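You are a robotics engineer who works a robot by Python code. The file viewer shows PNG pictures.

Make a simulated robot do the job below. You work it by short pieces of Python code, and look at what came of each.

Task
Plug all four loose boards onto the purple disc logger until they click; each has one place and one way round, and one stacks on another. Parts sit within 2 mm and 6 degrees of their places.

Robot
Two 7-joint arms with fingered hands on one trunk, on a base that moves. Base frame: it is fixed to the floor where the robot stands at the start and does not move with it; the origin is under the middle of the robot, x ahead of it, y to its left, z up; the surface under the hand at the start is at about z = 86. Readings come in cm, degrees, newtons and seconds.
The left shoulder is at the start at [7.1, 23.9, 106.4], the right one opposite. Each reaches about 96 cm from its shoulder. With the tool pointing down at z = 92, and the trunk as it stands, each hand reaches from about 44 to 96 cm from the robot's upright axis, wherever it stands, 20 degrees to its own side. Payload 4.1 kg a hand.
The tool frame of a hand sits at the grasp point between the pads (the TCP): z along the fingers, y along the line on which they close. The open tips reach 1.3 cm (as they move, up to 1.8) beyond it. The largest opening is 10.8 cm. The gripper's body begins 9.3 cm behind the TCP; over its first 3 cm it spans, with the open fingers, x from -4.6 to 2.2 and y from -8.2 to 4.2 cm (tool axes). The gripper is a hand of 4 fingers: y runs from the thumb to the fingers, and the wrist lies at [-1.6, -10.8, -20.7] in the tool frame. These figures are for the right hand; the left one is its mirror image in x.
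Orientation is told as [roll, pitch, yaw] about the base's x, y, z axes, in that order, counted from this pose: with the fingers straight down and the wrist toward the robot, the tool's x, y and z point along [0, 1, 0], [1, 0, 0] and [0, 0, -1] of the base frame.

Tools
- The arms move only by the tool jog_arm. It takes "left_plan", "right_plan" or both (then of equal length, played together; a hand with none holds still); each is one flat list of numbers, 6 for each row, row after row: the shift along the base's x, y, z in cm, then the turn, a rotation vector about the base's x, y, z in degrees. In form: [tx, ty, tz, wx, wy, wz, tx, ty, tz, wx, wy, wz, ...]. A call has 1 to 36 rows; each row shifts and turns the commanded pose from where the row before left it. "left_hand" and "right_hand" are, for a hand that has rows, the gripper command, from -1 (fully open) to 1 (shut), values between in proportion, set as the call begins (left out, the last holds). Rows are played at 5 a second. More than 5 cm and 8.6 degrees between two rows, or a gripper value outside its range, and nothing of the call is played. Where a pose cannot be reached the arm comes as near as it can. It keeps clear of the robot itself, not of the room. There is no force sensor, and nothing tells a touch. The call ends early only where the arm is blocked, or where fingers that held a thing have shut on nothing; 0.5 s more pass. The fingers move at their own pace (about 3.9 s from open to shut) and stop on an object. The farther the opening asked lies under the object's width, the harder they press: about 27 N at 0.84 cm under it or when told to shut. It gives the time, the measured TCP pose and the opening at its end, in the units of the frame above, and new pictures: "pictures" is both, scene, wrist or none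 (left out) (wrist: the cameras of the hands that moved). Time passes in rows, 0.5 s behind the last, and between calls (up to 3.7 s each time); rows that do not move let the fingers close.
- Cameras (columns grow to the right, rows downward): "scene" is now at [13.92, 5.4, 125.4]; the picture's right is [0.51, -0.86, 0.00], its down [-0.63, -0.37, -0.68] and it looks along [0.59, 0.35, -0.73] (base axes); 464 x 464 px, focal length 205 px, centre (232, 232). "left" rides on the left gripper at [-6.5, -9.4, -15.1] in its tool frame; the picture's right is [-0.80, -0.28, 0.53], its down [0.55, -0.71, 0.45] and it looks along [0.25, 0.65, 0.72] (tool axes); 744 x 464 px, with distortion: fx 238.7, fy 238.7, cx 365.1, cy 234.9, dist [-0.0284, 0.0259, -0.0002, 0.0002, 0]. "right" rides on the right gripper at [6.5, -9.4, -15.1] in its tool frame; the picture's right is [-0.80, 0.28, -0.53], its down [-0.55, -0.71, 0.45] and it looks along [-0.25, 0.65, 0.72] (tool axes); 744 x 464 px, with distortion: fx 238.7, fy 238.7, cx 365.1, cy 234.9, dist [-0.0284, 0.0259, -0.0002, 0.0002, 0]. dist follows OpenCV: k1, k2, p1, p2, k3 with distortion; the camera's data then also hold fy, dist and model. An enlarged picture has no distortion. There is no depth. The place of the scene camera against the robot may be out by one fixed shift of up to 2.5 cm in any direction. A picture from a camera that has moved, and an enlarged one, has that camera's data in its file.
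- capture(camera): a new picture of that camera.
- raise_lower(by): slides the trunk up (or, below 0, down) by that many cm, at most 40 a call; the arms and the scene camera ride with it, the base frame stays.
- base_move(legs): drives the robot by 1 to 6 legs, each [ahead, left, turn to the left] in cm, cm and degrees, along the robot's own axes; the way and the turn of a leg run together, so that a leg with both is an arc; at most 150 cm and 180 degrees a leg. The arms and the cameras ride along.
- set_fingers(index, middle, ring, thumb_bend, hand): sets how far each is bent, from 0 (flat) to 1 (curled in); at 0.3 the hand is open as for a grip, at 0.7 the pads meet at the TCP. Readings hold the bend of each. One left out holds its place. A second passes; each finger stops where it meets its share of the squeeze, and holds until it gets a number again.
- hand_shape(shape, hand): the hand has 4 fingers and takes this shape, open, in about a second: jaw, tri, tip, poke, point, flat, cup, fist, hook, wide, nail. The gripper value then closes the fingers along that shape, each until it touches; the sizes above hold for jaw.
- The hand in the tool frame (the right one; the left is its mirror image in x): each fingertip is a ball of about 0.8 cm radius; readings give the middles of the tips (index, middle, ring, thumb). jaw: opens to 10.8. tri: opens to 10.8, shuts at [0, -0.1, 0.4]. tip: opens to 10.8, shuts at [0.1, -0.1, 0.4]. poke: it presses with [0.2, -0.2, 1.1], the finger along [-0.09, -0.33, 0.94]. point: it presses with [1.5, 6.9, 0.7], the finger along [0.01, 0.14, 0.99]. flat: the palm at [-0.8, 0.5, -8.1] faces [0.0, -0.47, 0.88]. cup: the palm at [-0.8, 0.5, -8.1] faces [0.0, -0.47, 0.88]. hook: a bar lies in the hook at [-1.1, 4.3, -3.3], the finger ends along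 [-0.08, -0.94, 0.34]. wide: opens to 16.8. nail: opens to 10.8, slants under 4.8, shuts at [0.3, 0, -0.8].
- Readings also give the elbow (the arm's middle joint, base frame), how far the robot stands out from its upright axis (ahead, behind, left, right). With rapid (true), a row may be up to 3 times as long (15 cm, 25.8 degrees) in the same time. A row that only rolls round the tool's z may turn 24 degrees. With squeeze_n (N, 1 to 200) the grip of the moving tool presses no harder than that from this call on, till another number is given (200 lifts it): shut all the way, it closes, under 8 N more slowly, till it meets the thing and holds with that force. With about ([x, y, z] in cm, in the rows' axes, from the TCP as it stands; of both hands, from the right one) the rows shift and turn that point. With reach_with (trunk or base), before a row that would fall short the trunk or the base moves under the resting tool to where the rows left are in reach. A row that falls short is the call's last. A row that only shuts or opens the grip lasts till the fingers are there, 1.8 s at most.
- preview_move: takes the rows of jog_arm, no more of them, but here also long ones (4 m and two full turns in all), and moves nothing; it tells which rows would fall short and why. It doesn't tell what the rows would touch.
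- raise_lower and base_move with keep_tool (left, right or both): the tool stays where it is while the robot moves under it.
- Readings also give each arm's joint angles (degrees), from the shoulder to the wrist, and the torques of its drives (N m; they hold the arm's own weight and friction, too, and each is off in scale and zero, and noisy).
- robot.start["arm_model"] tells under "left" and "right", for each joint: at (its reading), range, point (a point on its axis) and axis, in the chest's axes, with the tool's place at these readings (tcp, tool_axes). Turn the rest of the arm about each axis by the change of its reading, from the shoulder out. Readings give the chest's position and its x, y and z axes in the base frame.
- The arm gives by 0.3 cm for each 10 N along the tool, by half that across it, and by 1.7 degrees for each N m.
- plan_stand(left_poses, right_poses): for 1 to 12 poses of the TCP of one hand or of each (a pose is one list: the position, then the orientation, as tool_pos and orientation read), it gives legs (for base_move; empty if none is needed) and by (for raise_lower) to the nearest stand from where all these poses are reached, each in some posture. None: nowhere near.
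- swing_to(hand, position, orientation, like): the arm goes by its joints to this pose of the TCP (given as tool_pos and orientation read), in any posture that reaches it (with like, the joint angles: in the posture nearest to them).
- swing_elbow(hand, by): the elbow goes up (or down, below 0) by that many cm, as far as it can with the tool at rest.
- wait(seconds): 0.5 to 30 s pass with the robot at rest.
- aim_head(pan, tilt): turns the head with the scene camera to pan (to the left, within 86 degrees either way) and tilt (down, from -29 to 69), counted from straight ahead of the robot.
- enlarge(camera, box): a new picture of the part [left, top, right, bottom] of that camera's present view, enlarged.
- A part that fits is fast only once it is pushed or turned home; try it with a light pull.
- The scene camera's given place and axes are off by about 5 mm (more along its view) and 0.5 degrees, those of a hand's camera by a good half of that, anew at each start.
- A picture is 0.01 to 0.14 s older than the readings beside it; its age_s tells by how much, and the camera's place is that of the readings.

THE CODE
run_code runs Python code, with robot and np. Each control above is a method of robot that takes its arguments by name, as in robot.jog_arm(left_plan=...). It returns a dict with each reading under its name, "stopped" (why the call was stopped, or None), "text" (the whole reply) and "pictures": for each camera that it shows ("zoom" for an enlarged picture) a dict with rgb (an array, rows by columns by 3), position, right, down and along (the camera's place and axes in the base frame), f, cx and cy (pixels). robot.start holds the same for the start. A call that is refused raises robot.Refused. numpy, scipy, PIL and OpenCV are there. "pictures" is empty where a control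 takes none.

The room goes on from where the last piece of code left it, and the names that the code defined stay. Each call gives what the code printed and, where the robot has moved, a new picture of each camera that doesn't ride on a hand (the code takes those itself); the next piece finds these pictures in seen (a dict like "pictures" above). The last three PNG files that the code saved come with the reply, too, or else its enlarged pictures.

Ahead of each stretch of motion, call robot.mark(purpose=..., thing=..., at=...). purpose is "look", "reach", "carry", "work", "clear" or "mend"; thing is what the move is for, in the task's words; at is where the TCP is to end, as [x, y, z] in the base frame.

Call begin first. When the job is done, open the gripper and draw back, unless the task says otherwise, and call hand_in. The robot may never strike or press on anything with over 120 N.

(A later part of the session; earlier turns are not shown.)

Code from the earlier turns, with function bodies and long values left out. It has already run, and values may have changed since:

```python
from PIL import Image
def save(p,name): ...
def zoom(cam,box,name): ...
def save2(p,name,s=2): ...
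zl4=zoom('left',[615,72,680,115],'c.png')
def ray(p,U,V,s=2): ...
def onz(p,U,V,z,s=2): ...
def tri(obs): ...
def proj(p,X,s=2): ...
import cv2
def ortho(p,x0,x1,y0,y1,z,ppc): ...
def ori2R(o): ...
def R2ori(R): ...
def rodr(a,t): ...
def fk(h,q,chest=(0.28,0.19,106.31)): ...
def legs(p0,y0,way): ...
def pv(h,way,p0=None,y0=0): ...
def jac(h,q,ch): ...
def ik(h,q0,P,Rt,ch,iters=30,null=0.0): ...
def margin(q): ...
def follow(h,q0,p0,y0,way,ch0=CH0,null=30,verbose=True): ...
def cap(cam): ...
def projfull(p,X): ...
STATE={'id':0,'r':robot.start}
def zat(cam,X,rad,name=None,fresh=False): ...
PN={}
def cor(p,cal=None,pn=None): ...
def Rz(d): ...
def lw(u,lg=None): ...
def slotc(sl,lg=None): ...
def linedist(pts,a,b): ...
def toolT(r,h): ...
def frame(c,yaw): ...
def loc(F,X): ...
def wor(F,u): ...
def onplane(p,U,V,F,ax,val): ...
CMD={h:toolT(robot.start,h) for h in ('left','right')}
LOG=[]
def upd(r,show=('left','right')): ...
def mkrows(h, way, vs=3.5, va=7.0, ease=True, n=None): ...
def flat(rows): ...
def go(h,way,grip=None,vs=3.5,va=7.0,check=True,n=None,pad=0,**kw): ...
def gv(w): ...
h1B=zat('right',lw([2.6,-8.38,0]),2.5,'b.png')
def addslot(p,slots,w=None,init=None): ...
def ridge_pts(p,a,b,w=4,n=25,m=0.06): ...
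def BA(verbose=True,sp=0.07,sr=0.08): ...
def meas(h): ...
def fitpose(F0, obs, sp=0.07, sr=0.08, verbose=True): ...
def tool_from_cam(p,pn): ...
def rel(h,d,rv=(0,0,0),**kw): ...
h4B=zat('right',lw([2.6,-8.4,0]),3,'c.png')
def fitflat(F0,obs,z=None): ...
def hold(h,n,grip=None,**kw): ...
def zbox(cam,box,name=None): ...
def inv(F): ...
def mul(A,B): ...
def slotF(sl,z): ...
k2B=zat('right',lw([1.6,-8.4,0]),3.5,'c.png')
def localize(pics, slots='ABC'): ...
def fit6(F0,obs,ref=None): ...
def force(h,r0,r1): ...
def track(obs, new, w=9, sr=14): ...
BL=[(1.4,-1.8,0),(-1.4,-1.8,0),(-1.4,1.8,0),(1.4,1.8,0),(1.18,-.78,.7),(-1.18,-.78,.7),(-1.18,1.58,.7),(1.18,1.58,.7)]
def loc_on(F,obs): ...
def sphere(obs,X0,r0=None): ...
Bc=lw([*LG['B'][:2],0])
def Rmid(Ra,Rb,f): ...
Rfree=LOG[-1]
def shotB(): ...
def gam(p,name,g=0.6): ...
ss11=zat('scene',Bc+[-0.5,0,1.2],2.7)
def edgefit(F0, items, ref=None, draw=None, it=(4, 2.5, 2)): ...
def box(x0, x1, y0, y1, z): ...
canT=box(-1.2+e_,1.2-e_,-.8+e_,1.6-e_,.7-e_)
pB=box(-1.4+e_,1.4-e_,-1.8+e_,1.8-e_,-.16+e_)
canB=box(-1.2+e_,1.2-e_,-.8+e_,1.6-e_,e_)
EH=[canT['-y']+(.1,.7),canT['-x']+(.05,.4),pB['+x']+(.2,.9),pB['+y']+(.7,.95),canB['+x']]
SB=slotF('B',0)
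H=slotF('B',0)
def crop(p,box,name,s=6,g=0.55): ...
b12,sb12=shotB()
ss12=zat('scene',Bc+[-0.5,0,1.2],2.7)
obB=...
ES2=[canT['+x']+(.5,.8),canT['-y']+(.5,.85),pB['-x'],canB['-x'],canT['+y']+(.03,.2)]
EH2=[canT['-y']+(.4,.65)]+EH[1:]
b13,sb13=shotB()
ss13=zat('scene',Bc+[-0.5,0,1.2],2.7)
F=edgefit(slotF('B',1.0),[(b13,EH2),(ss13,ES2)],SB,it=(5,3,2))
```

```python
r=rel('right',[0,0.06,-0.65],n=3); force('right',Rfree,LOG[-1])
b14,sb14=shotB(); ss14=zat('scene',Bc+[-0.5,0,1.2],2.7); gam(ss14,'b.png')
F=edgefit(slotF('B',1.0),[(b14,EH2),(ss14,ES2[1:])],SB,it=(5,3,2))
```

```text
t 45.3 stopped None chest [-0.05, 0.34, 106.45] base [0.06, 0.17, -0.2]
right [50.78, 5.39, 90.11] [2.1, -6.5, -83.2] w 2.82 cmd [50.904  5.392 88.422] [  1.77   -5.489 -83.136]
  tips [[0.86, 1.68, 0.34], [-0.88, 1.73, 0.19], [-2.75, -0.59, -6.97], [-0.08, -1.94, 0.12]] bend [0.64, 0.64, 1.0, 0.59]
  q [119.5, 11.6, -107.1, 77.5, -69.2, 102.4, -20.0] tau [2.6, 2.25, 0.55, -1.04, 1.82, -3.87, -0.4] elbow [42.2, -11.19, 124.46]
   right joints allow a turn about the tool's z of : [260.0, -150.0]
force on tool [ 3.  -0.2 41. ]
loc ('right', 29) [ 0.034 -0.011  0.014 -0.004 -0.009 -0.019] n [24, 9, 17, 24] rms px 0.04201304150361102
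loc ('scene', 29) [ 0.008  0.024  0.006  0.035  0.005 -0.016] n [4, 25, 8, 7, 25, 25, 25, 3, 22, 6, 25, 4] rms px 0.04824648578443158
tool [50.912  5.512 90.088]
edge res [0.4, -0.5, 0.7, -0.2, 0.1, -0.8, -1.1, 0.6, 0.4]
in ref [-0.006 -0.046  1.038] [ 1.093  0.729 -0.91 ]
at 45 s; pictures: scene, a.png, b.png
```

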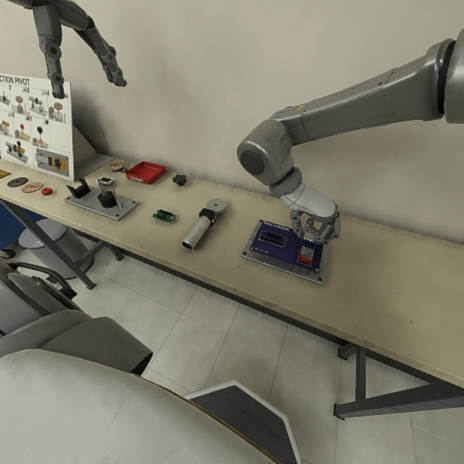

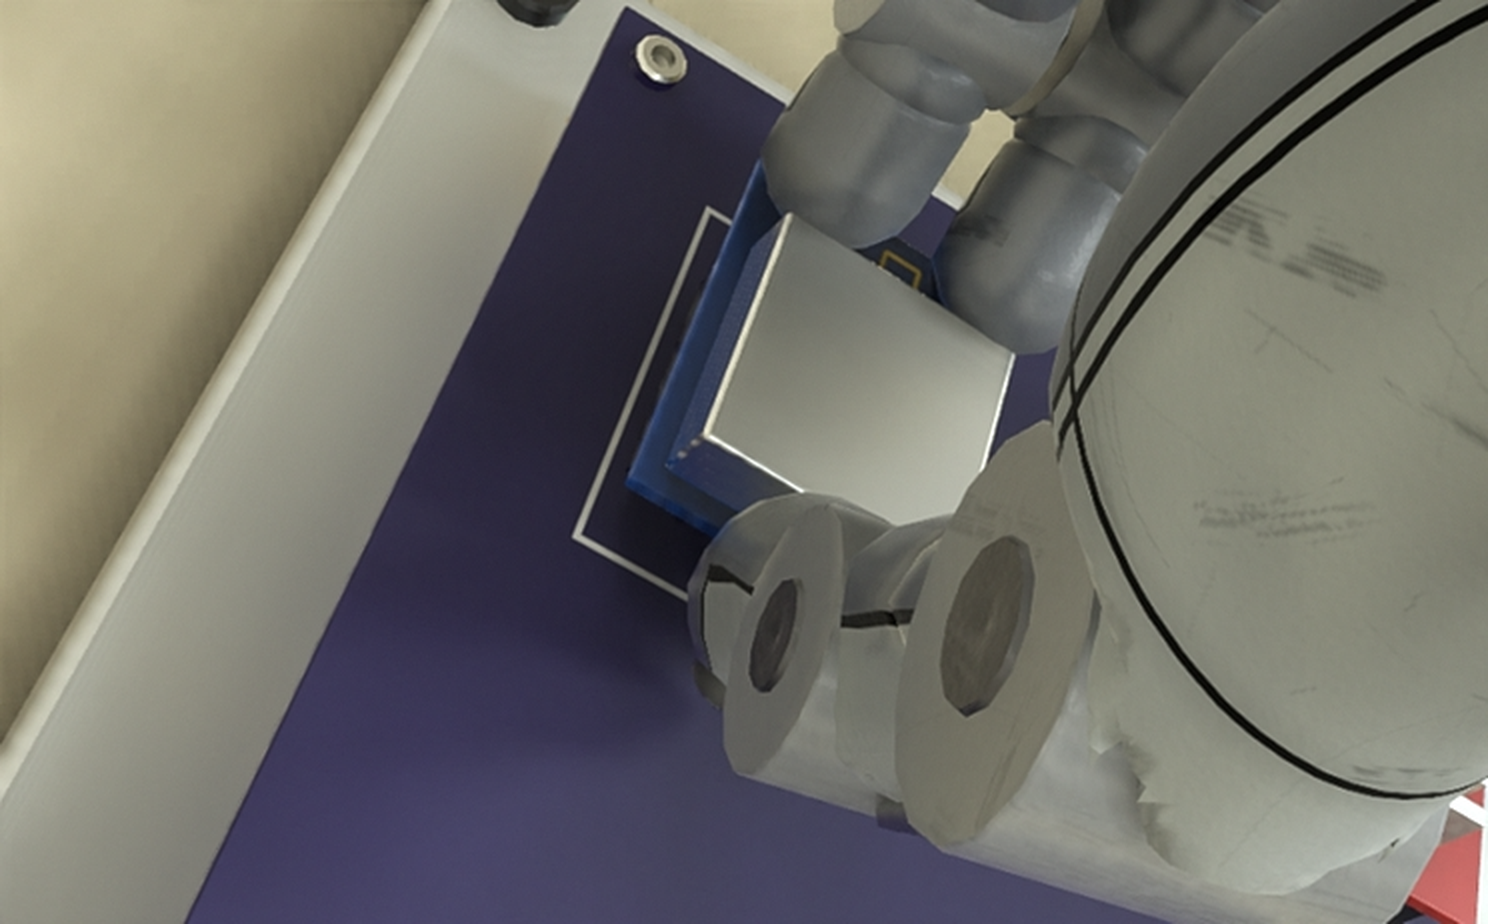

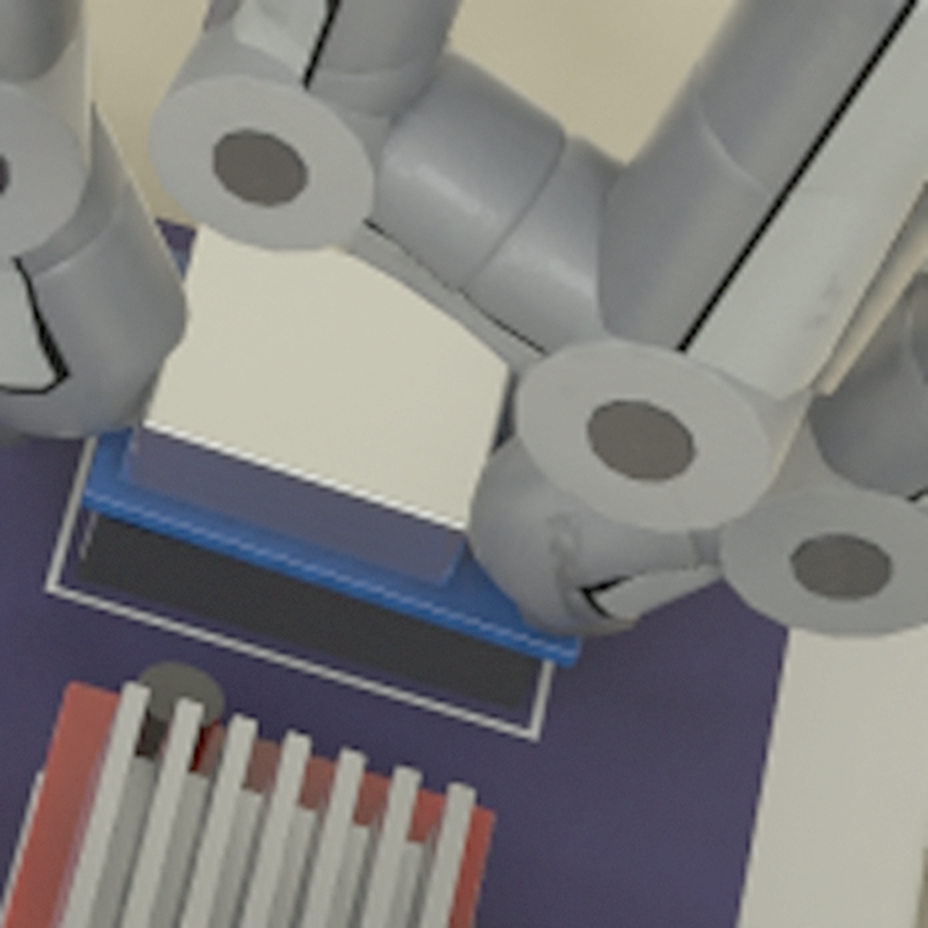

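```python
def cropov(p,box,name,lines,s=8,g=0.45):
    a=np.clip((p['rgb']/255.)**g*255,0,255).astype(np.uint8); b=[v//2 for v in box]; im=Image.fromarray(a).crop(b); im=np.array(im.resize((im.width*s,im.height*s),Image.LANCZOS)); raw=im.copy()
    for X,col in lines:
        uv=(proj(cor(p),X,1)-b[:2])*s
        for u in uv: cv2.circle(im,(int(u[0]),int(u[1])),3,col,-1)
    Image.fromarray(np.hstack([raw,im])).save(name)
def marks(F,x,y): return [(wor(F,[[x-.11,y,z],[x,y,z],[x+.11,y,z]]),c) for z,c in ((0,(255,0,0)),(0.15,(0,255,0)),(0.3,(0,128,255)),(0.55,(255,255,0)))]
cropov(k2B,[770,230,930,400],'a.png',marks(SB,-.9,-1.42),s=9)
cropov(k2B,[540,160,700,330],'b.png',marks(SB,.9,-.82),s=9)
cropov(h4B,[690,180,850,340],'c.png',marks(SB,.9,-.82),s=9)
```

```text
at 45 s; pictures: a.png, b.png, c.png
```

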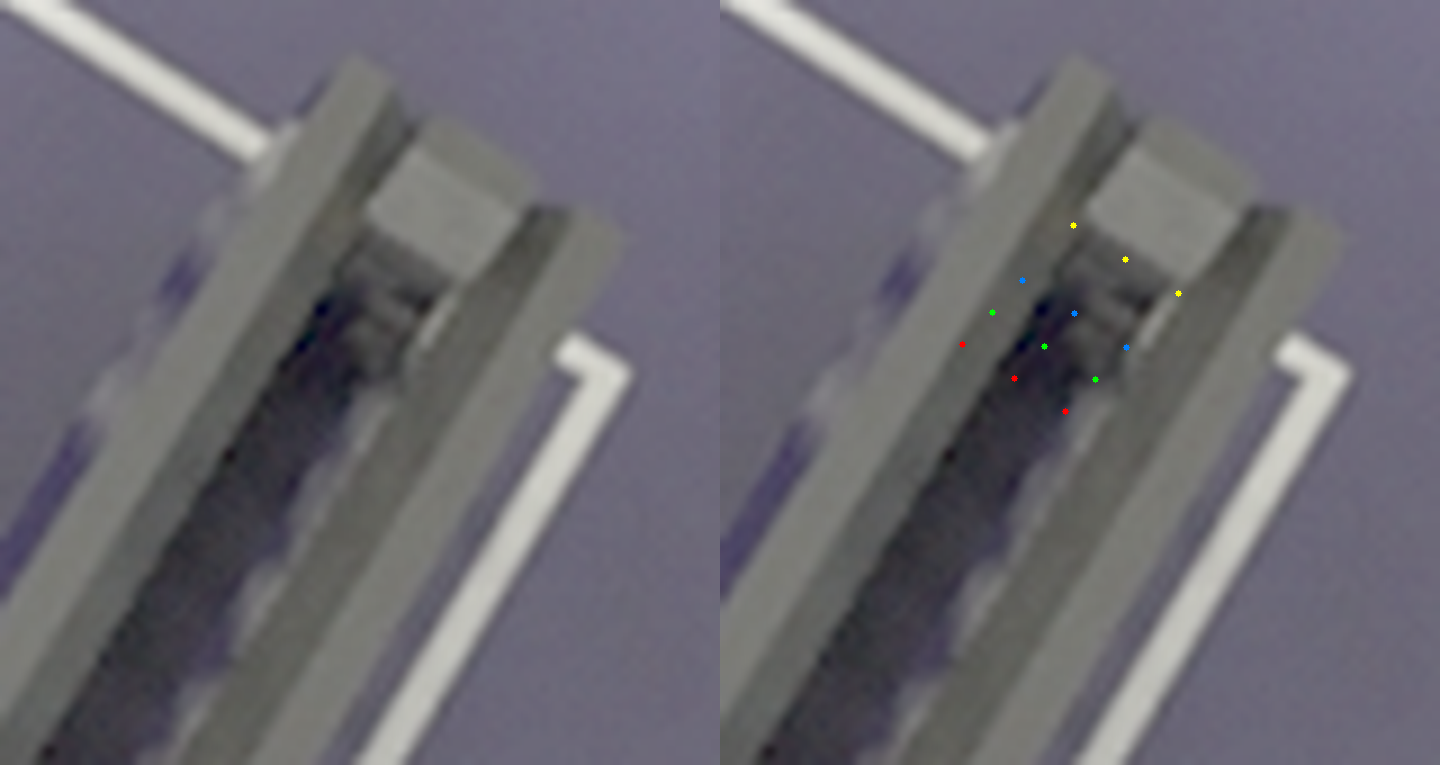

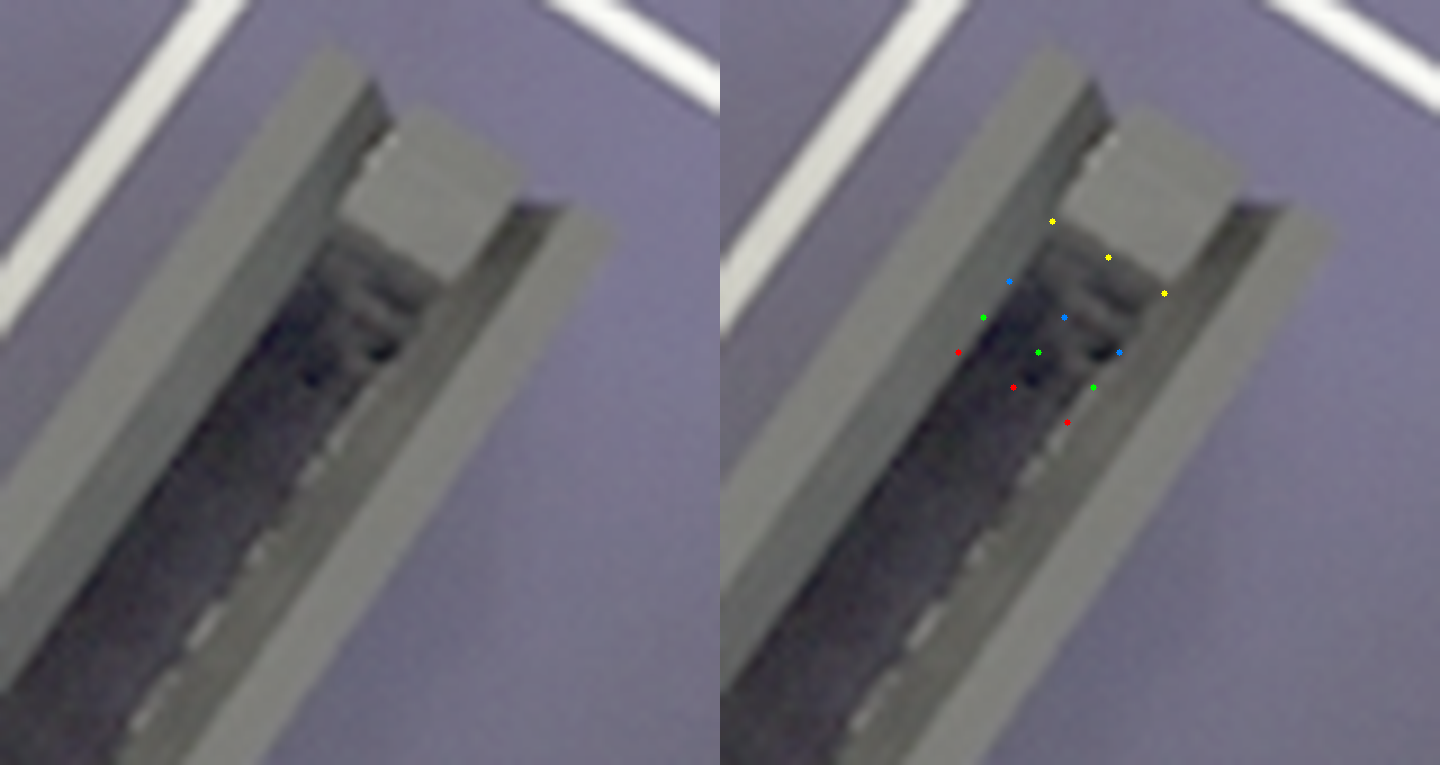

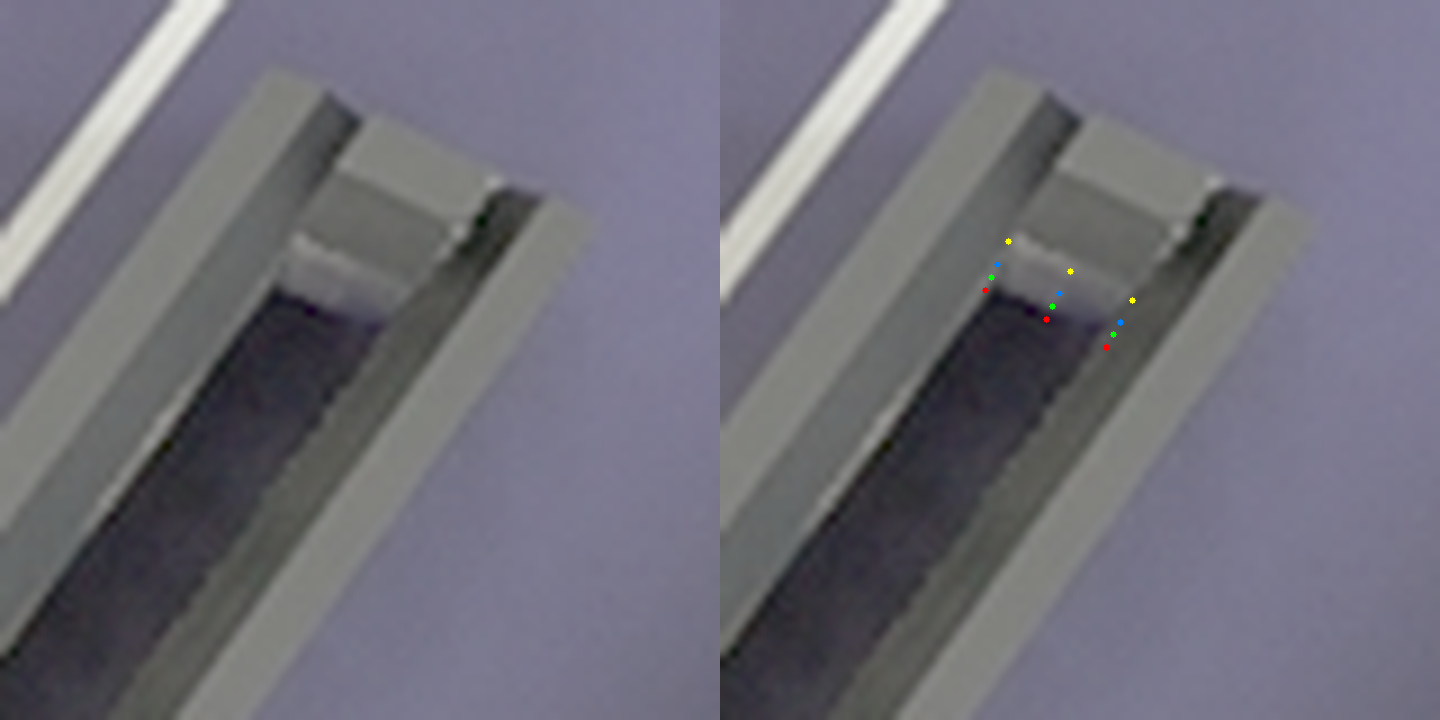

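```python
r=rel('right',[0,0.06,90.66-CMD['right'][0][2]],n=5,grip=gv(1.5),squeeze_n=8); force('right',Rfree,LOG[-1])
b15,sb15=shotB(); ss15=zat('scene',Bc+[-0.5,0,1.2],2.7); gam(ss15,'b.png')
F=edgefit(slotF('B',1.06),[(b15,EH2),(ss15,ES2)],SB,it=(5,3,2))
```

```text
t 46.8 stopped None chest [0.33, 0.31, 106.47] base [0.06, 0.17, -0.2]
right [50.95, 5.54, 90.63] [1.6, -5.7, -83.2] w 2.23 cmd [50.904  5.452 90.66 ] [  1.77   -5.489 -83.136]
  tips [[0.92, 1.63, 0.22], [-0.84, 1.61, 0.2], [-2.69, -0.46, -6.95], [-0.08, -1.85, 0.28]] bend [0.65, 0.65, 1.0, 0.62]
  q [119.9, 12.6, -106.4, 78.2, -68.8, 102.5, -20.3] tau [19.82, 13.09, 6.12, -6.03, 0.33, 1.42, 0.17] elbow [42.1, -11.94, 124.91]
   right joints allow a turn about the tool's z of : [230.0, -150.0]
force on tool [-0.1  3.1 -0.6]
loc ('right', 30) [-0.072 -0.08   0.064  0.031 -0.051 -0.002] n [21, 13, 19, 24] rms px 0.036500646247331944
loc ('scene', 30) [ 0.01   0.032 -0.001  0.021  0.004 -0.003] n [4, 25, 11, 7, 25, 25, 25, 3, 25, 11, 25, 4] rms px 0.04183215750291563
tool [50.955  5.565 90.597]
edge res [-1.5, 1.3, -0.7, -0.1, 0.1, 1.1, -0.6, 0.1]
in ref [-0.056 -0.053  0.97 ] [-2.107  4.169  0.234]
at 47 s; pictures: scene, a.png, b.png
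```

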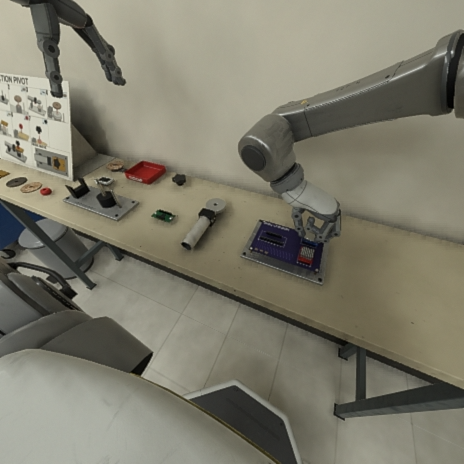

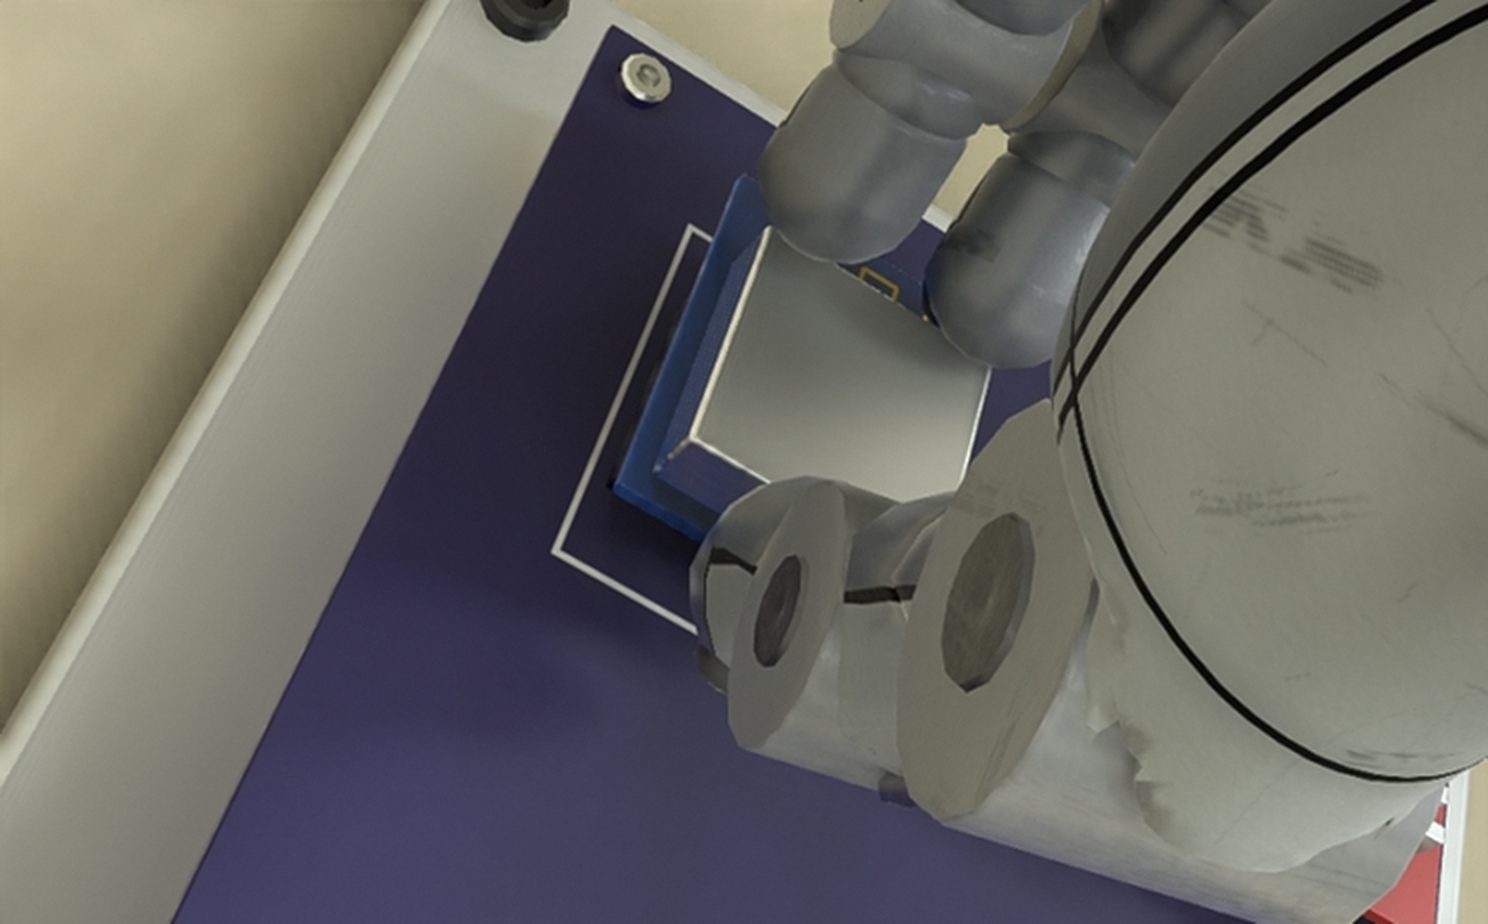

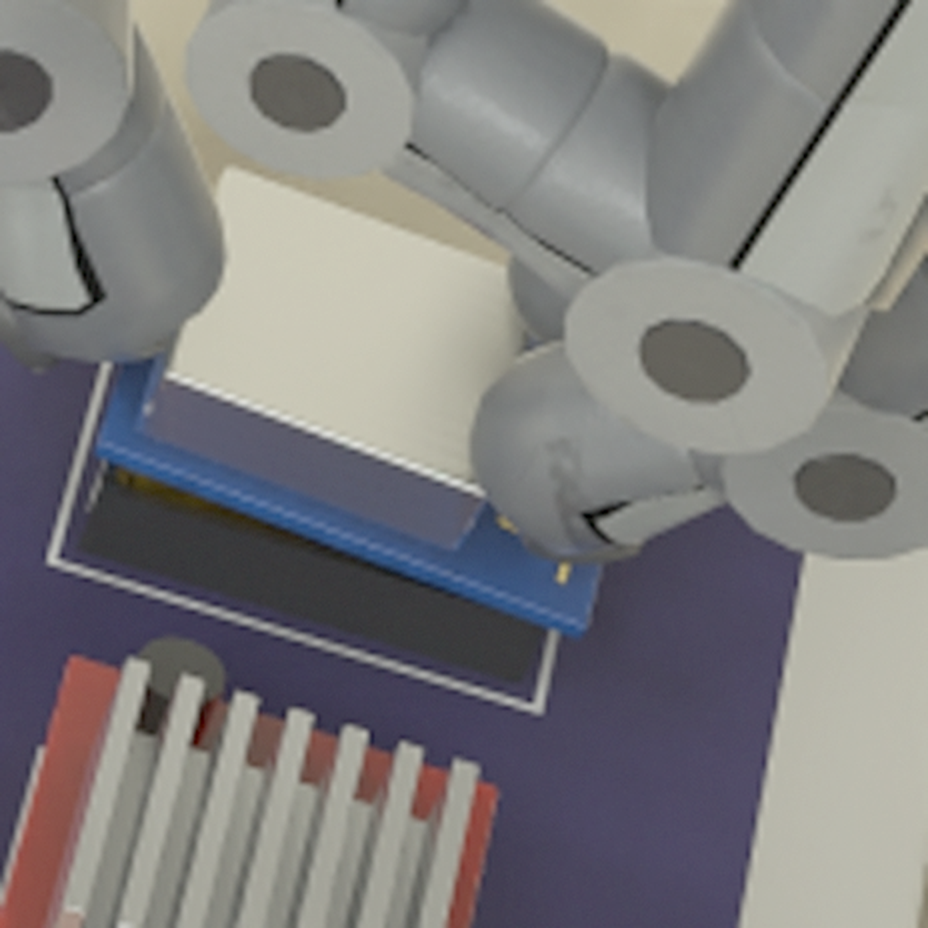

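```python
obB=[(b15,BL[i],*u) for i,u in {0:(740,175),3:(613,485),4:(768,226),5:(991,368),7:(693,437)}.items()]+[(ss15,BL[i],*u) for i,u in {2:(97,444),1:(587,623),7:(226,165),6:(164,376),5:(486,494)}.items()]
F=fit6(slotF('B',1.1),obB,SB); F=edgefit(F,[(b15,EH2),(ss15,[canT['+x']+(.2,.9)]+ES2[2:])],SB); print('blade tips',loc(SB,wor(F,[[-.9,1.4,-.86],[-.9,-1.4,-.86],[.9,.8,-.86],[.9,-.8,-.86]])))
for L in LOG[-8:]: print(L['t'],L['right_tool_pos'],L['right_joint torques'])
```

```text
px [ 0.6 -2.3  3.7  0.3  1.4  0.  -2.1 -4.3 -2.9  1.6  0.1  0.9 -2.3  2.9
 -0.3  0.2 -0.1 -1.6 -0.8 -1.4]
in ref [ 0.039 -0.057  1.127] [ 4.544  0.507 -0.893]
edge res [0.2, -0.8, 0.5, -0.9, 0.0, 0.3, -1.4, 0.6, 0.3]
in ref [ 0.019 -0.084  1.147] [ 4.732  1.531 -0.821]
blade tips [[-0.88   1.395  0.43 ]
 [-0.926 -1.395  0.199]
 [ 0.909  0.771  0.332]
 [ 0.883 -0.823  0.201]]
39.8 [50.61, 5.43, 91.08] [19.51, 11.48, 7.19, -6.59, 0.57, 0.75, 0.14]
41.1 [50.86, 5.44, 90.63] [17.61, 11.98, 5.75, -6.67, -0.1, -0.01, 0.23]
41.7 [50.88, 5.4, 90.62] [17.68, 12.45, 4.65, -5.94, -0.29, 0.26, 0.24]
42.3 [50.94, 5.49, 90.67] [19.62, 13.43, 6.23, -6.62, 0.24, 1.14, 0.12]
43.4 [50.97, 5.55, 90.26] [16.73, 11.3, 4.32, -5.74, -0.21, 0.2, 0.17]
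44.4 [50.94, 5.5, 90.14] [7.78, 6.25, 1.94, -3.69, 0.69, -2.28, -0.09]
45.3 [50.78, 5.39, 90.11] [2.6, 2.25, 0.55, -1.04, 1.82, -3.87, -0.4]
46.8 [50.95, 5.54, 90.63] [19.82, 13.09, 6.12, -6.03, 0.33, 1.42, 0.17]
at 47 s; pictures: none, as the robot has not moved
```

```python
robot.mark(purpose='mend',thing='blue board',at=[51.0,5.3,89.9])
Rl=ori2R([0,0,-83.5])
r=go('right',[([50.98,5.17,90.6],Rl)],grip=gv(4.6),n=4); force('right',Rfree,LOG[-1])
b16,sb16=shotB(); ss16=zat('scene',Bc+[-0.5,0,1.2],3.4); gam(ss16,'b.png')
```

```text
t 48.1 stopped None chest [0.34, 0.32, 106.48] base [0.06, 0.17, -0.2]
right [50.96, 5.16, 90.43] [-0.1, -0.4, -83.5] w 4.42 cmd [50.98  5.17 90.6 ] [  0.    0.  -83.5]
  tips [[0.88, 2.96, 0.39], [-0.91, 2.91, 0.34], [-2.61, -0.73, -6.2], [-0.25, -3.22, 0.31]] bend [0.54, 0.54, 0.96, 0.55]
  q [118.4, 16.4, -104.7, 80.3, -68.2, 99.6, -20.8] tau [20.44, 11.02, 7.61, -7.24, 0.76, 0.66, 0.04] elbow [42.67, -14.33, 125.42]
   right joints allow a turn about the tool's z of : [270.0, -150.0]
force on tool [ 0.5 -1.1 -1.2]
loc ('right', 31) [ 0.011  0.028  0.059 -0.014 -0.002 -0.014] n [25, 15, 19, 25] rms px 0.031511655158313105
loc ('scene', 31) [ 0.017  0.019 -0.006  0.014 -0.002  0.004] n [4, 25, 16, 7, 25, 25, 25, 3, 22, 8, 25, 4] rms px 0.043914231613675754
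tool [51.015  5.134 90.627]
at 48 s; pictures: scene, a.png, b.png
```

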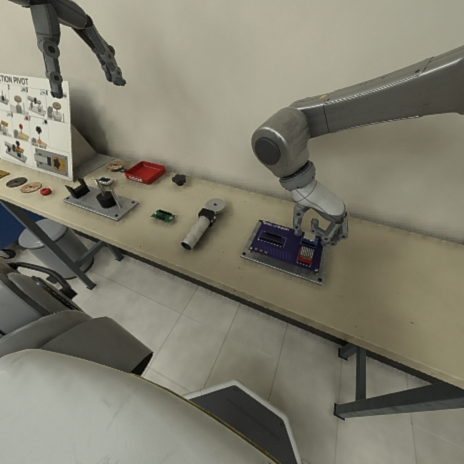

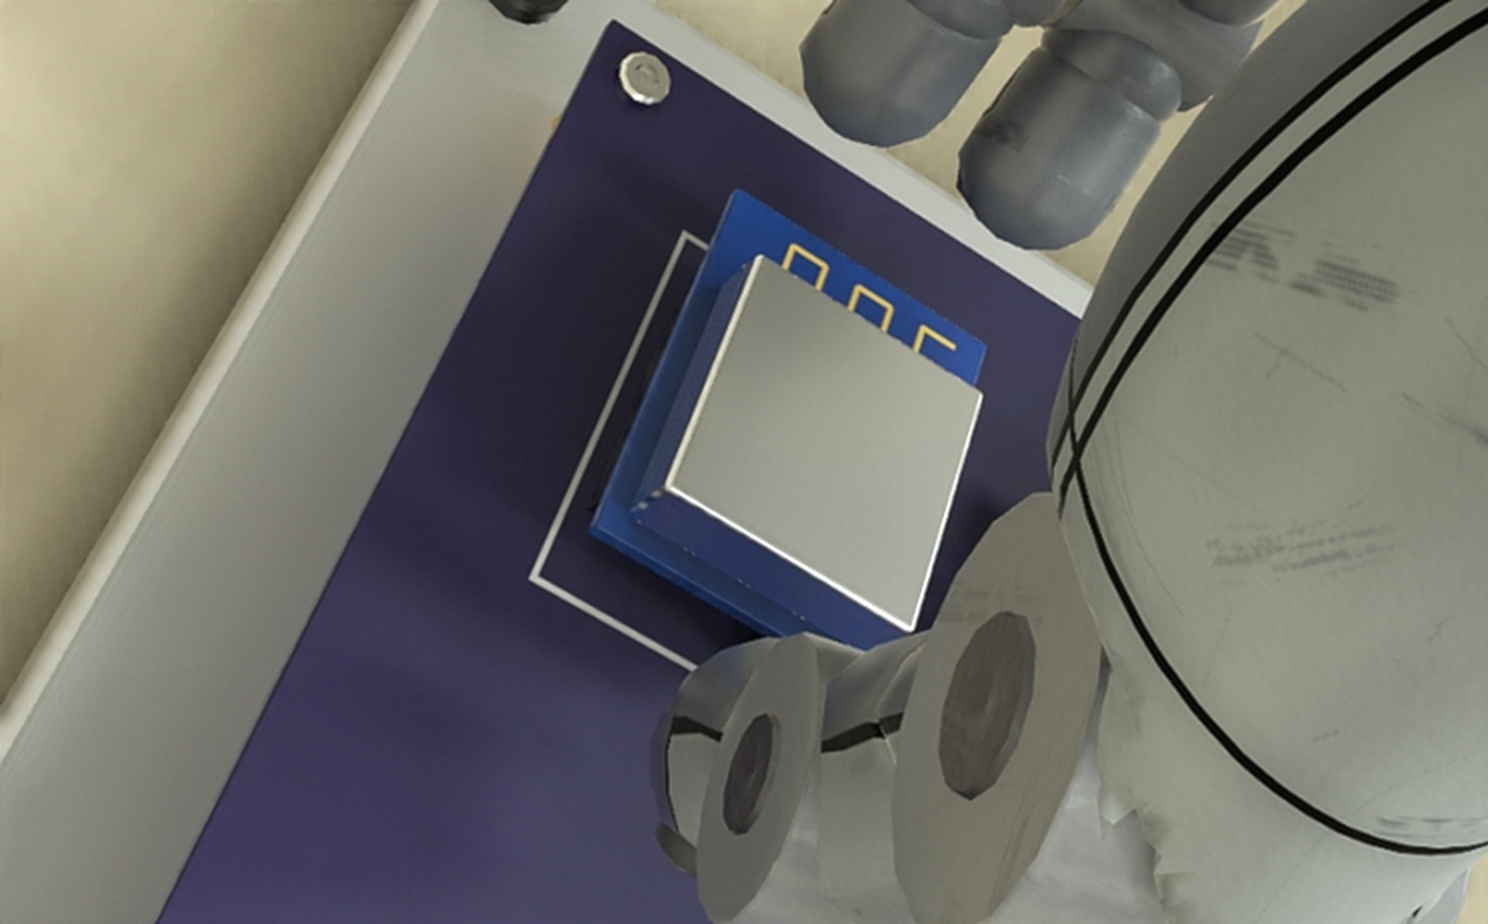

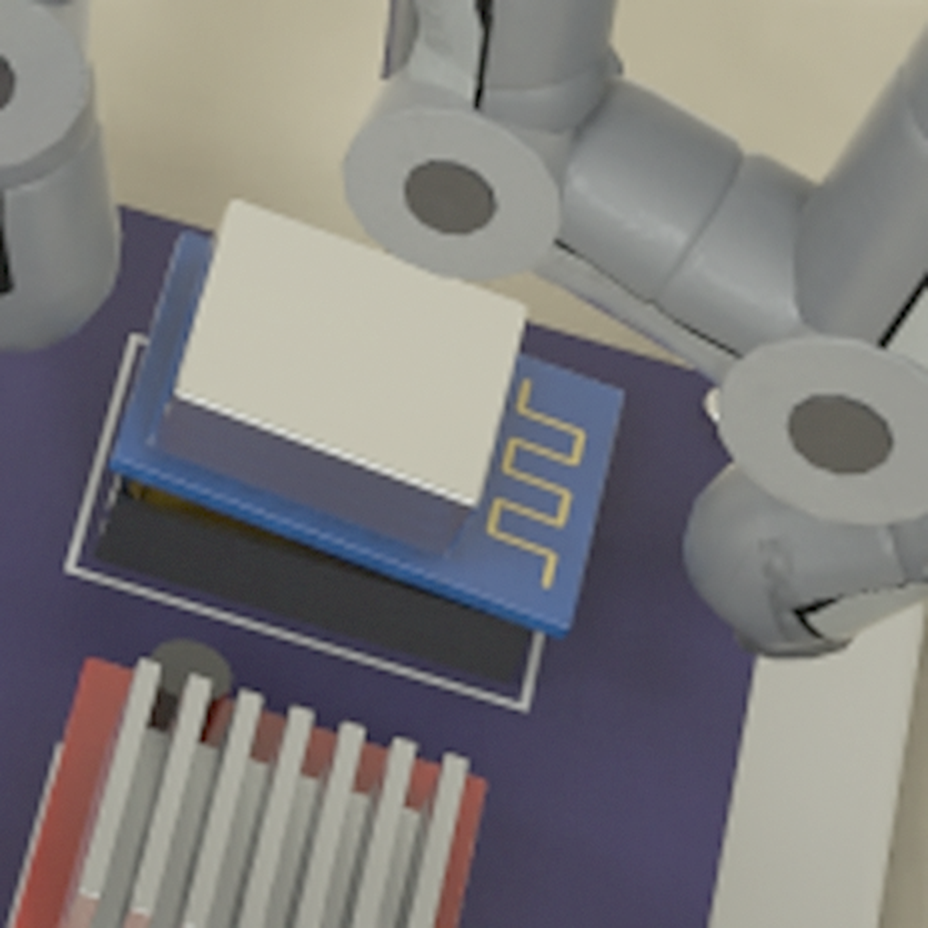

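```python
ua={0:(737,188),1:(987,345),3:(591,525),4:(759,254),5:(984,394),6:(913,631),7:(667,487)}
ub={0:(625,389),1:(570,624),2:(112,458),3:(182,230),4:(527,307),5:(479,506),6:(176,394),7:(231,197)}
obB=[(b16,BL[i],*u) for i,u in ua.items()]+[(ss16,BL[i],*u) for i,u in ub.items()]
F=fit6(slotF('B',1.1),obB,SB)
for i in ua: print(i,loc(F,tri([(cor(b16),*ua[i]),(cor(ss16),*ub[i])])[0]))
for tp,hc,e_ in ((.16,.7,.012),(.2,.7,.012),(.2,.72,0.0),(.24,.7,0.0),(.16,.74,0.0)):
    canT=box(-1.2+.02,1.2-.02,-.8+.02,1.6-.02,hc-.02); pT=box(-1.4+e_,1.4-e_,-1.8+e_,1.8-e_,-e_); pB=box(-1.4+e_,1.4-e_,-1.8+e_,1.8-e_,-tp+e_); canB=box(-1.2+e_,1.2-e_,-.8+e_,1.6-e_,e_)
    print(tp,hc); Fq=edgefit(F,[(b16,[canT['-y'],canT['-x'],pT['-y'],pB['+x'],pB['+y']+(.4,.95),canB['+x']]),(ss16,[canT['+x']+(.6,.95),canT['-y'],canT['+y'],pT['-y'],pT['+y'],pT['+x']+(.02,.2),pB['-x'],canB['-x']])],SB)
```

```text
px [ 0.5 -0.7 -1.3 -0.2  3.   1.8  1.4  0.8 -2.2 -0.  -1.9  1.  -0.  -0.1
 -0.7  0.7  0.5  3.5  2.   0.6  1.2  0.9 -1.3 -3.1 -1.9 -3.8  0.2 -2.1
  2.5  2.3]
in ref [ 0.024 -0.068  1.146] [ 4.377  1.32  -0.953]
0 [ 1.404 -1.797  0.001]
1 [-1.398 -1.783  0.031]
3 [ 1.424  1.802 -0.011]
4 [ 1.185 -0.801  0.67 ]
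5 [-1.204 -0.801  0.691]
6 [-1.195  1.57   0.697]
7 [1.184 1.598 0.716]
0.16 0.7
edge res [0.6, -0.9, 0.0, 1.0, -0.7, 0.2, 0.5, 1.6, -1.1, 1.2, -1.8, -0.2, -1.5, 0.4]
in ref [ 0.019 -0.068  1.171] [ 4.084  1.38  -1.239]
0.2 0.7
edge res [0.2, -0.7, -0.2, 0.4, -0.0, 0.4, 0.1, 1.3, -1.5, 0.9, -1.8, -0.1, -0.2, -0.1]
in ref [ 0.018 -0.072  1.178] [ 4.251  1.533 -1.274]
0.2 0.72
edge res [-0.3, 0.3, -0.6, -0.1, 1.4, -0.3, -0.5, 1.4, -1.2, 0.7, -1.4, 0.1, 0.2, 0.2]
in ref [ 0.01  -0.062  1.185] [ 4.438  2.401 -1.134]
0.24 0.7
edge res [-0.1, 0.3, -0.8, -0.4, 1.7, 0.0, -0.3, 1.4, -1.5, 0.5, -1.4, 0.0, 1.4, -0.5]
in ref [ 0.009 -0.064  1.198] [ 4.717  2.483 -1.2  ]
0.16 0.74
edge res [-0.5, 0.3, -0.3, 0.2, 0.8, -0.6, -0.5, 1.4, -1.3, 0.6, -1.2, 0.1, -0.4, 1.4]
in ref [ 0.011 -0.064  1.164] [ 4.241  1.965 -1.11 ]
at 48 s; pictures: none, as the robot has not moved
```

```python
Fb2=F
Rg=rodr(SB[1][:,0],np.radians(3.0))@ori2R([0,0,-84.0])
G=wor(Fb2,[0.05,-0.05,0.5])-(tool_from_cam(b16,PN)[0]-CMD['right'][0])
r=go('right',[(G,Rg)],n=3); Rfree=LOG[-1]
r=hold('right',5,grip=gv(2.8),squeeze_n=7); force('right',Rfree,LOG[-1])
b17,sb17=shotB(); ss17=zat('scene',Bc+[-0.5,0,1.2],3.8); gam(ss17,'b.png')
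```

```text
t 49.2 stopped None chest [0.35, 0.32, 106.48] base [0.06, 0.17, -0.2]
right [51.01, 5.18, 89.77] [-0.1, 2.9, -83.8] w 4.64 cmd [51.037  5.178 89.829] [ -0.026   3.    -84.001]
  tips [[0.98, 3.02, 0.4], [-0.91, 2.91, 0.34], [-2.76, -0.7, -5.96], [-0.25, -3.22, 0.31]] bend [0.53, 0.53, 0.95, 0.53]
  q [117.1, 17.8, -104.0, 81.7, -68.5, 97.1, -20.1] tau [19.56, 10.48, 7.66, -6.08, 0.64, 0.51, 0.15] elbow [43.3, -15.6, 124.96]
   right joints allow a turn about the tool's z of : [270.0, -140.0]
t 51.5 stopped None chest [0.33, 0.31, 106.48] base [0.06, 0.17, -0.2]
right [51.0, 5.14, 89.77] [0.0, 2.9, -83.8] w 3.35 cmd [51.037  5.178 89.829] [ -0.026   3.    -84.001]
  tips [[0.92, 2.26, 0.37], [-1.07, 2.31, 0.42], [-2.73, -0.59, -7.04], [-0.09, -2.38, 0.3]] bend [0.59, 0.59, 1.0, 0.57]
  q [117.1, 17.9, -104.0, 81.7, -68.5, 97.1, -20.1] tau [19.79, 10.39, 7.61, -6.18, 0.76, 0.31, 0.13] elbow [43.3, -15.6, 124.96]
   right joints allow a turn about the tool's z of : [270.0, -140.0]
force on tool [ 0.2 -0.8  0.4]
loc ('right', 33) [-0.023 -0.081 -0.013  0.015 -0.027 -0.003] n [18, 10, 19, 25] rms px 0.040094143710789405
loc ('scene', 33) [ 0.002  0.018  0.     0.023 -0.005 -0.012] n [5, 25, 9, 7, 25, 25, 25, 23, 8, 25, 4] rms px 0.04635555600849783
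tool [51.005  5.254 89.87 ]
at 51 s; pictures: scene, a.png, b.png
```

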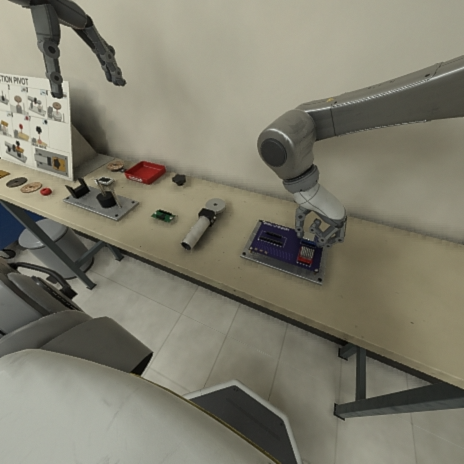

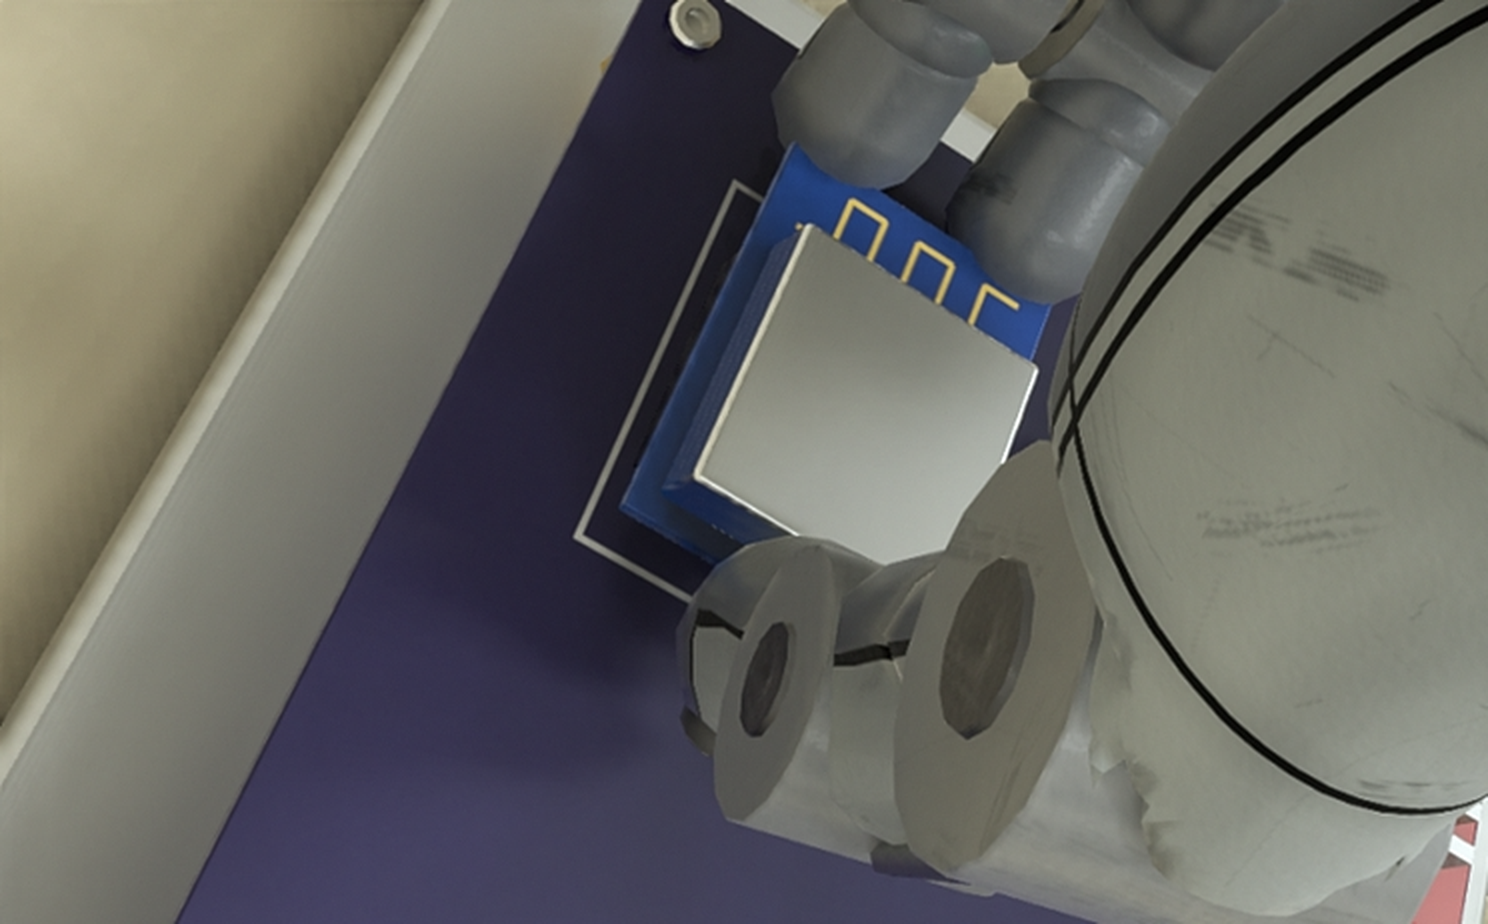

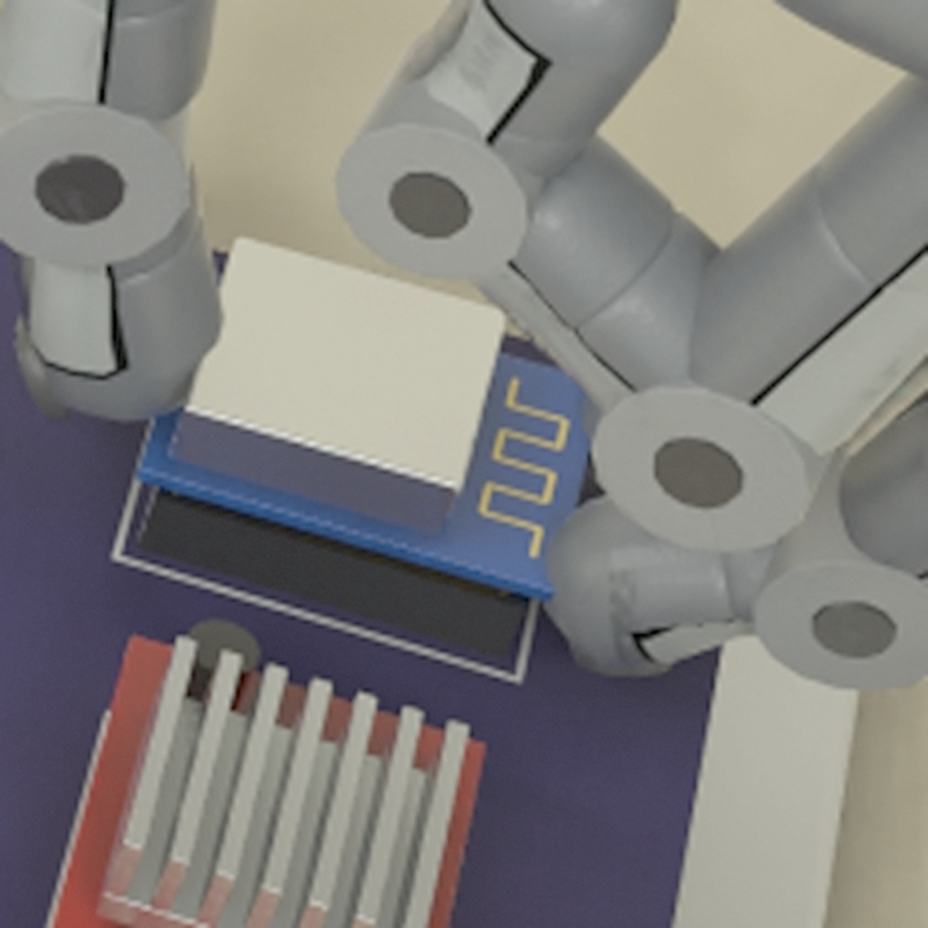

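```python
ua={3:(620,505),4:(808,223),5:(1039,367),7:(698,476)}
ub={1:(553,595),2:(137,471),4:(506,313),5:(459,490),6:(186,409),7:(238,236)}
obB=[(b17,BL[i],*u) for i,u in ua.items()]+[(ss17,BL[i],*u) for i,u in ub.items()]
F=fit6(slotF('B',1.1),obB,SB); print('blade tips',loc(SB,wor(F,[[-.9,1.4,-.95],[-.9,-1.4,-.95],[.9,.8,-.95],[.9,-.8,-.95]])))
T=tool_from_cam(b17,PN); print('tips in board',loc(F,wor(T,STATE['r']['right_fingertips'])))
```

```text
px [ 3.7 -0.1  1.5  1.1 -3.6  2.7 -2.1 -0.7  0.9  0.   1.5 -0.1 -1.3 -0.5
  0.4 -1.2  0.2 -0.6  1.   1. ]
in ref [0.026 0.02  1.126] [-1.297  0.85  -1.179]
blade tips [[-0.86   1.417  0.158]
 [-0.916 -1.382  0.221]
 [ 0.928  0.78   0.145]
 [ 0.895 -0.819  0.181]]
tips in board [[ 0.96  -2.284  0.007]
 [-1.028 -2.361 -0.073]
 [-2.827 -0.029  7.553]
 [-0.127  2.323  0.395]]
at 51 s; pictures: none, as the robot has not moved
```

```python
def stepB(d,rv=(0,0,0),n=2,sr=30,**kw):
    global obB,F
    r=rel('right',d,rv,n=n,**kw); force('right',Rfree,LOG[-1])
    k,s=shotB(); ss=zat('scene',Bc+[-0.5,0,1.2],3.8); gam(ss,'b.png')
    print('tool-cmd',tool_from_cam(k,PN)[0]-CMD['right'][0])
    o=track(obB,{'right':k,'scene':ss},w=12,sr=sr); F=fit6(F,o,SB); return o
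o=stepB([0,0,0.35])
```

```text
t 52.4 stopped None chest [0.32, 0.31, 106.49] base [0.06, 0.17, -0.2]
right [50.96, 5.33, 90.27] [0.0, 2.9, -83.8] w 3.1 cmd [51.037  5.178 90.179] [ -0.026   3.    -84.001]
  tips [[0.89, 2.16, 0.35], [-1.01, 2.13, 0.36], [-2.69, -0.43, -7.12], [-0.17, -2.24, 0.18]] bend [0.6, 0.59, 1.0, 0.58]
  q [117.3, 17.9, -103.9, 81.4, -68.4, 97.4, -20.4] tau [19.98, 10.72, 7.65, -7.21, 0.78, 0.03, 0.06] elbow [43.14, -15.53, 124.86]
   right joints allow a turn about the tool's z of : [270.0, -140.0]
force on tool [-0.2 -2.1  0.2]
loc ('right', 34) [ 0.072 -0.094  0.048  0.032  0.009 -0.018] n [24, 10, 19, 25] rms px 0.038798308949195594
loc ('scene', 34) [ 0.015  0.017  0.008  0.018  0.    -0.007] n [4, 25, 12, 7, 25, 25, 25, 3, 23, 11, 25, 4] rms px 0.04401517532199535
tool [51.055  5.314 90.204]
tool-cmd [0.018 0.136 0.024]
px [  2.5  -0.5   3.2  -0.6  -0.9   1.6  -4.4   1.5 -10.6   4.9  14.    5.
  -0.3  -3.4   1.5  -6.8  -1.5  -1.3  -0.8   1.1]
in ref [ 0.031 -0.076  1.158] [ 3.813  1.177 -1.147]
at 52 s; pictures: scene, a.png, b.png
```

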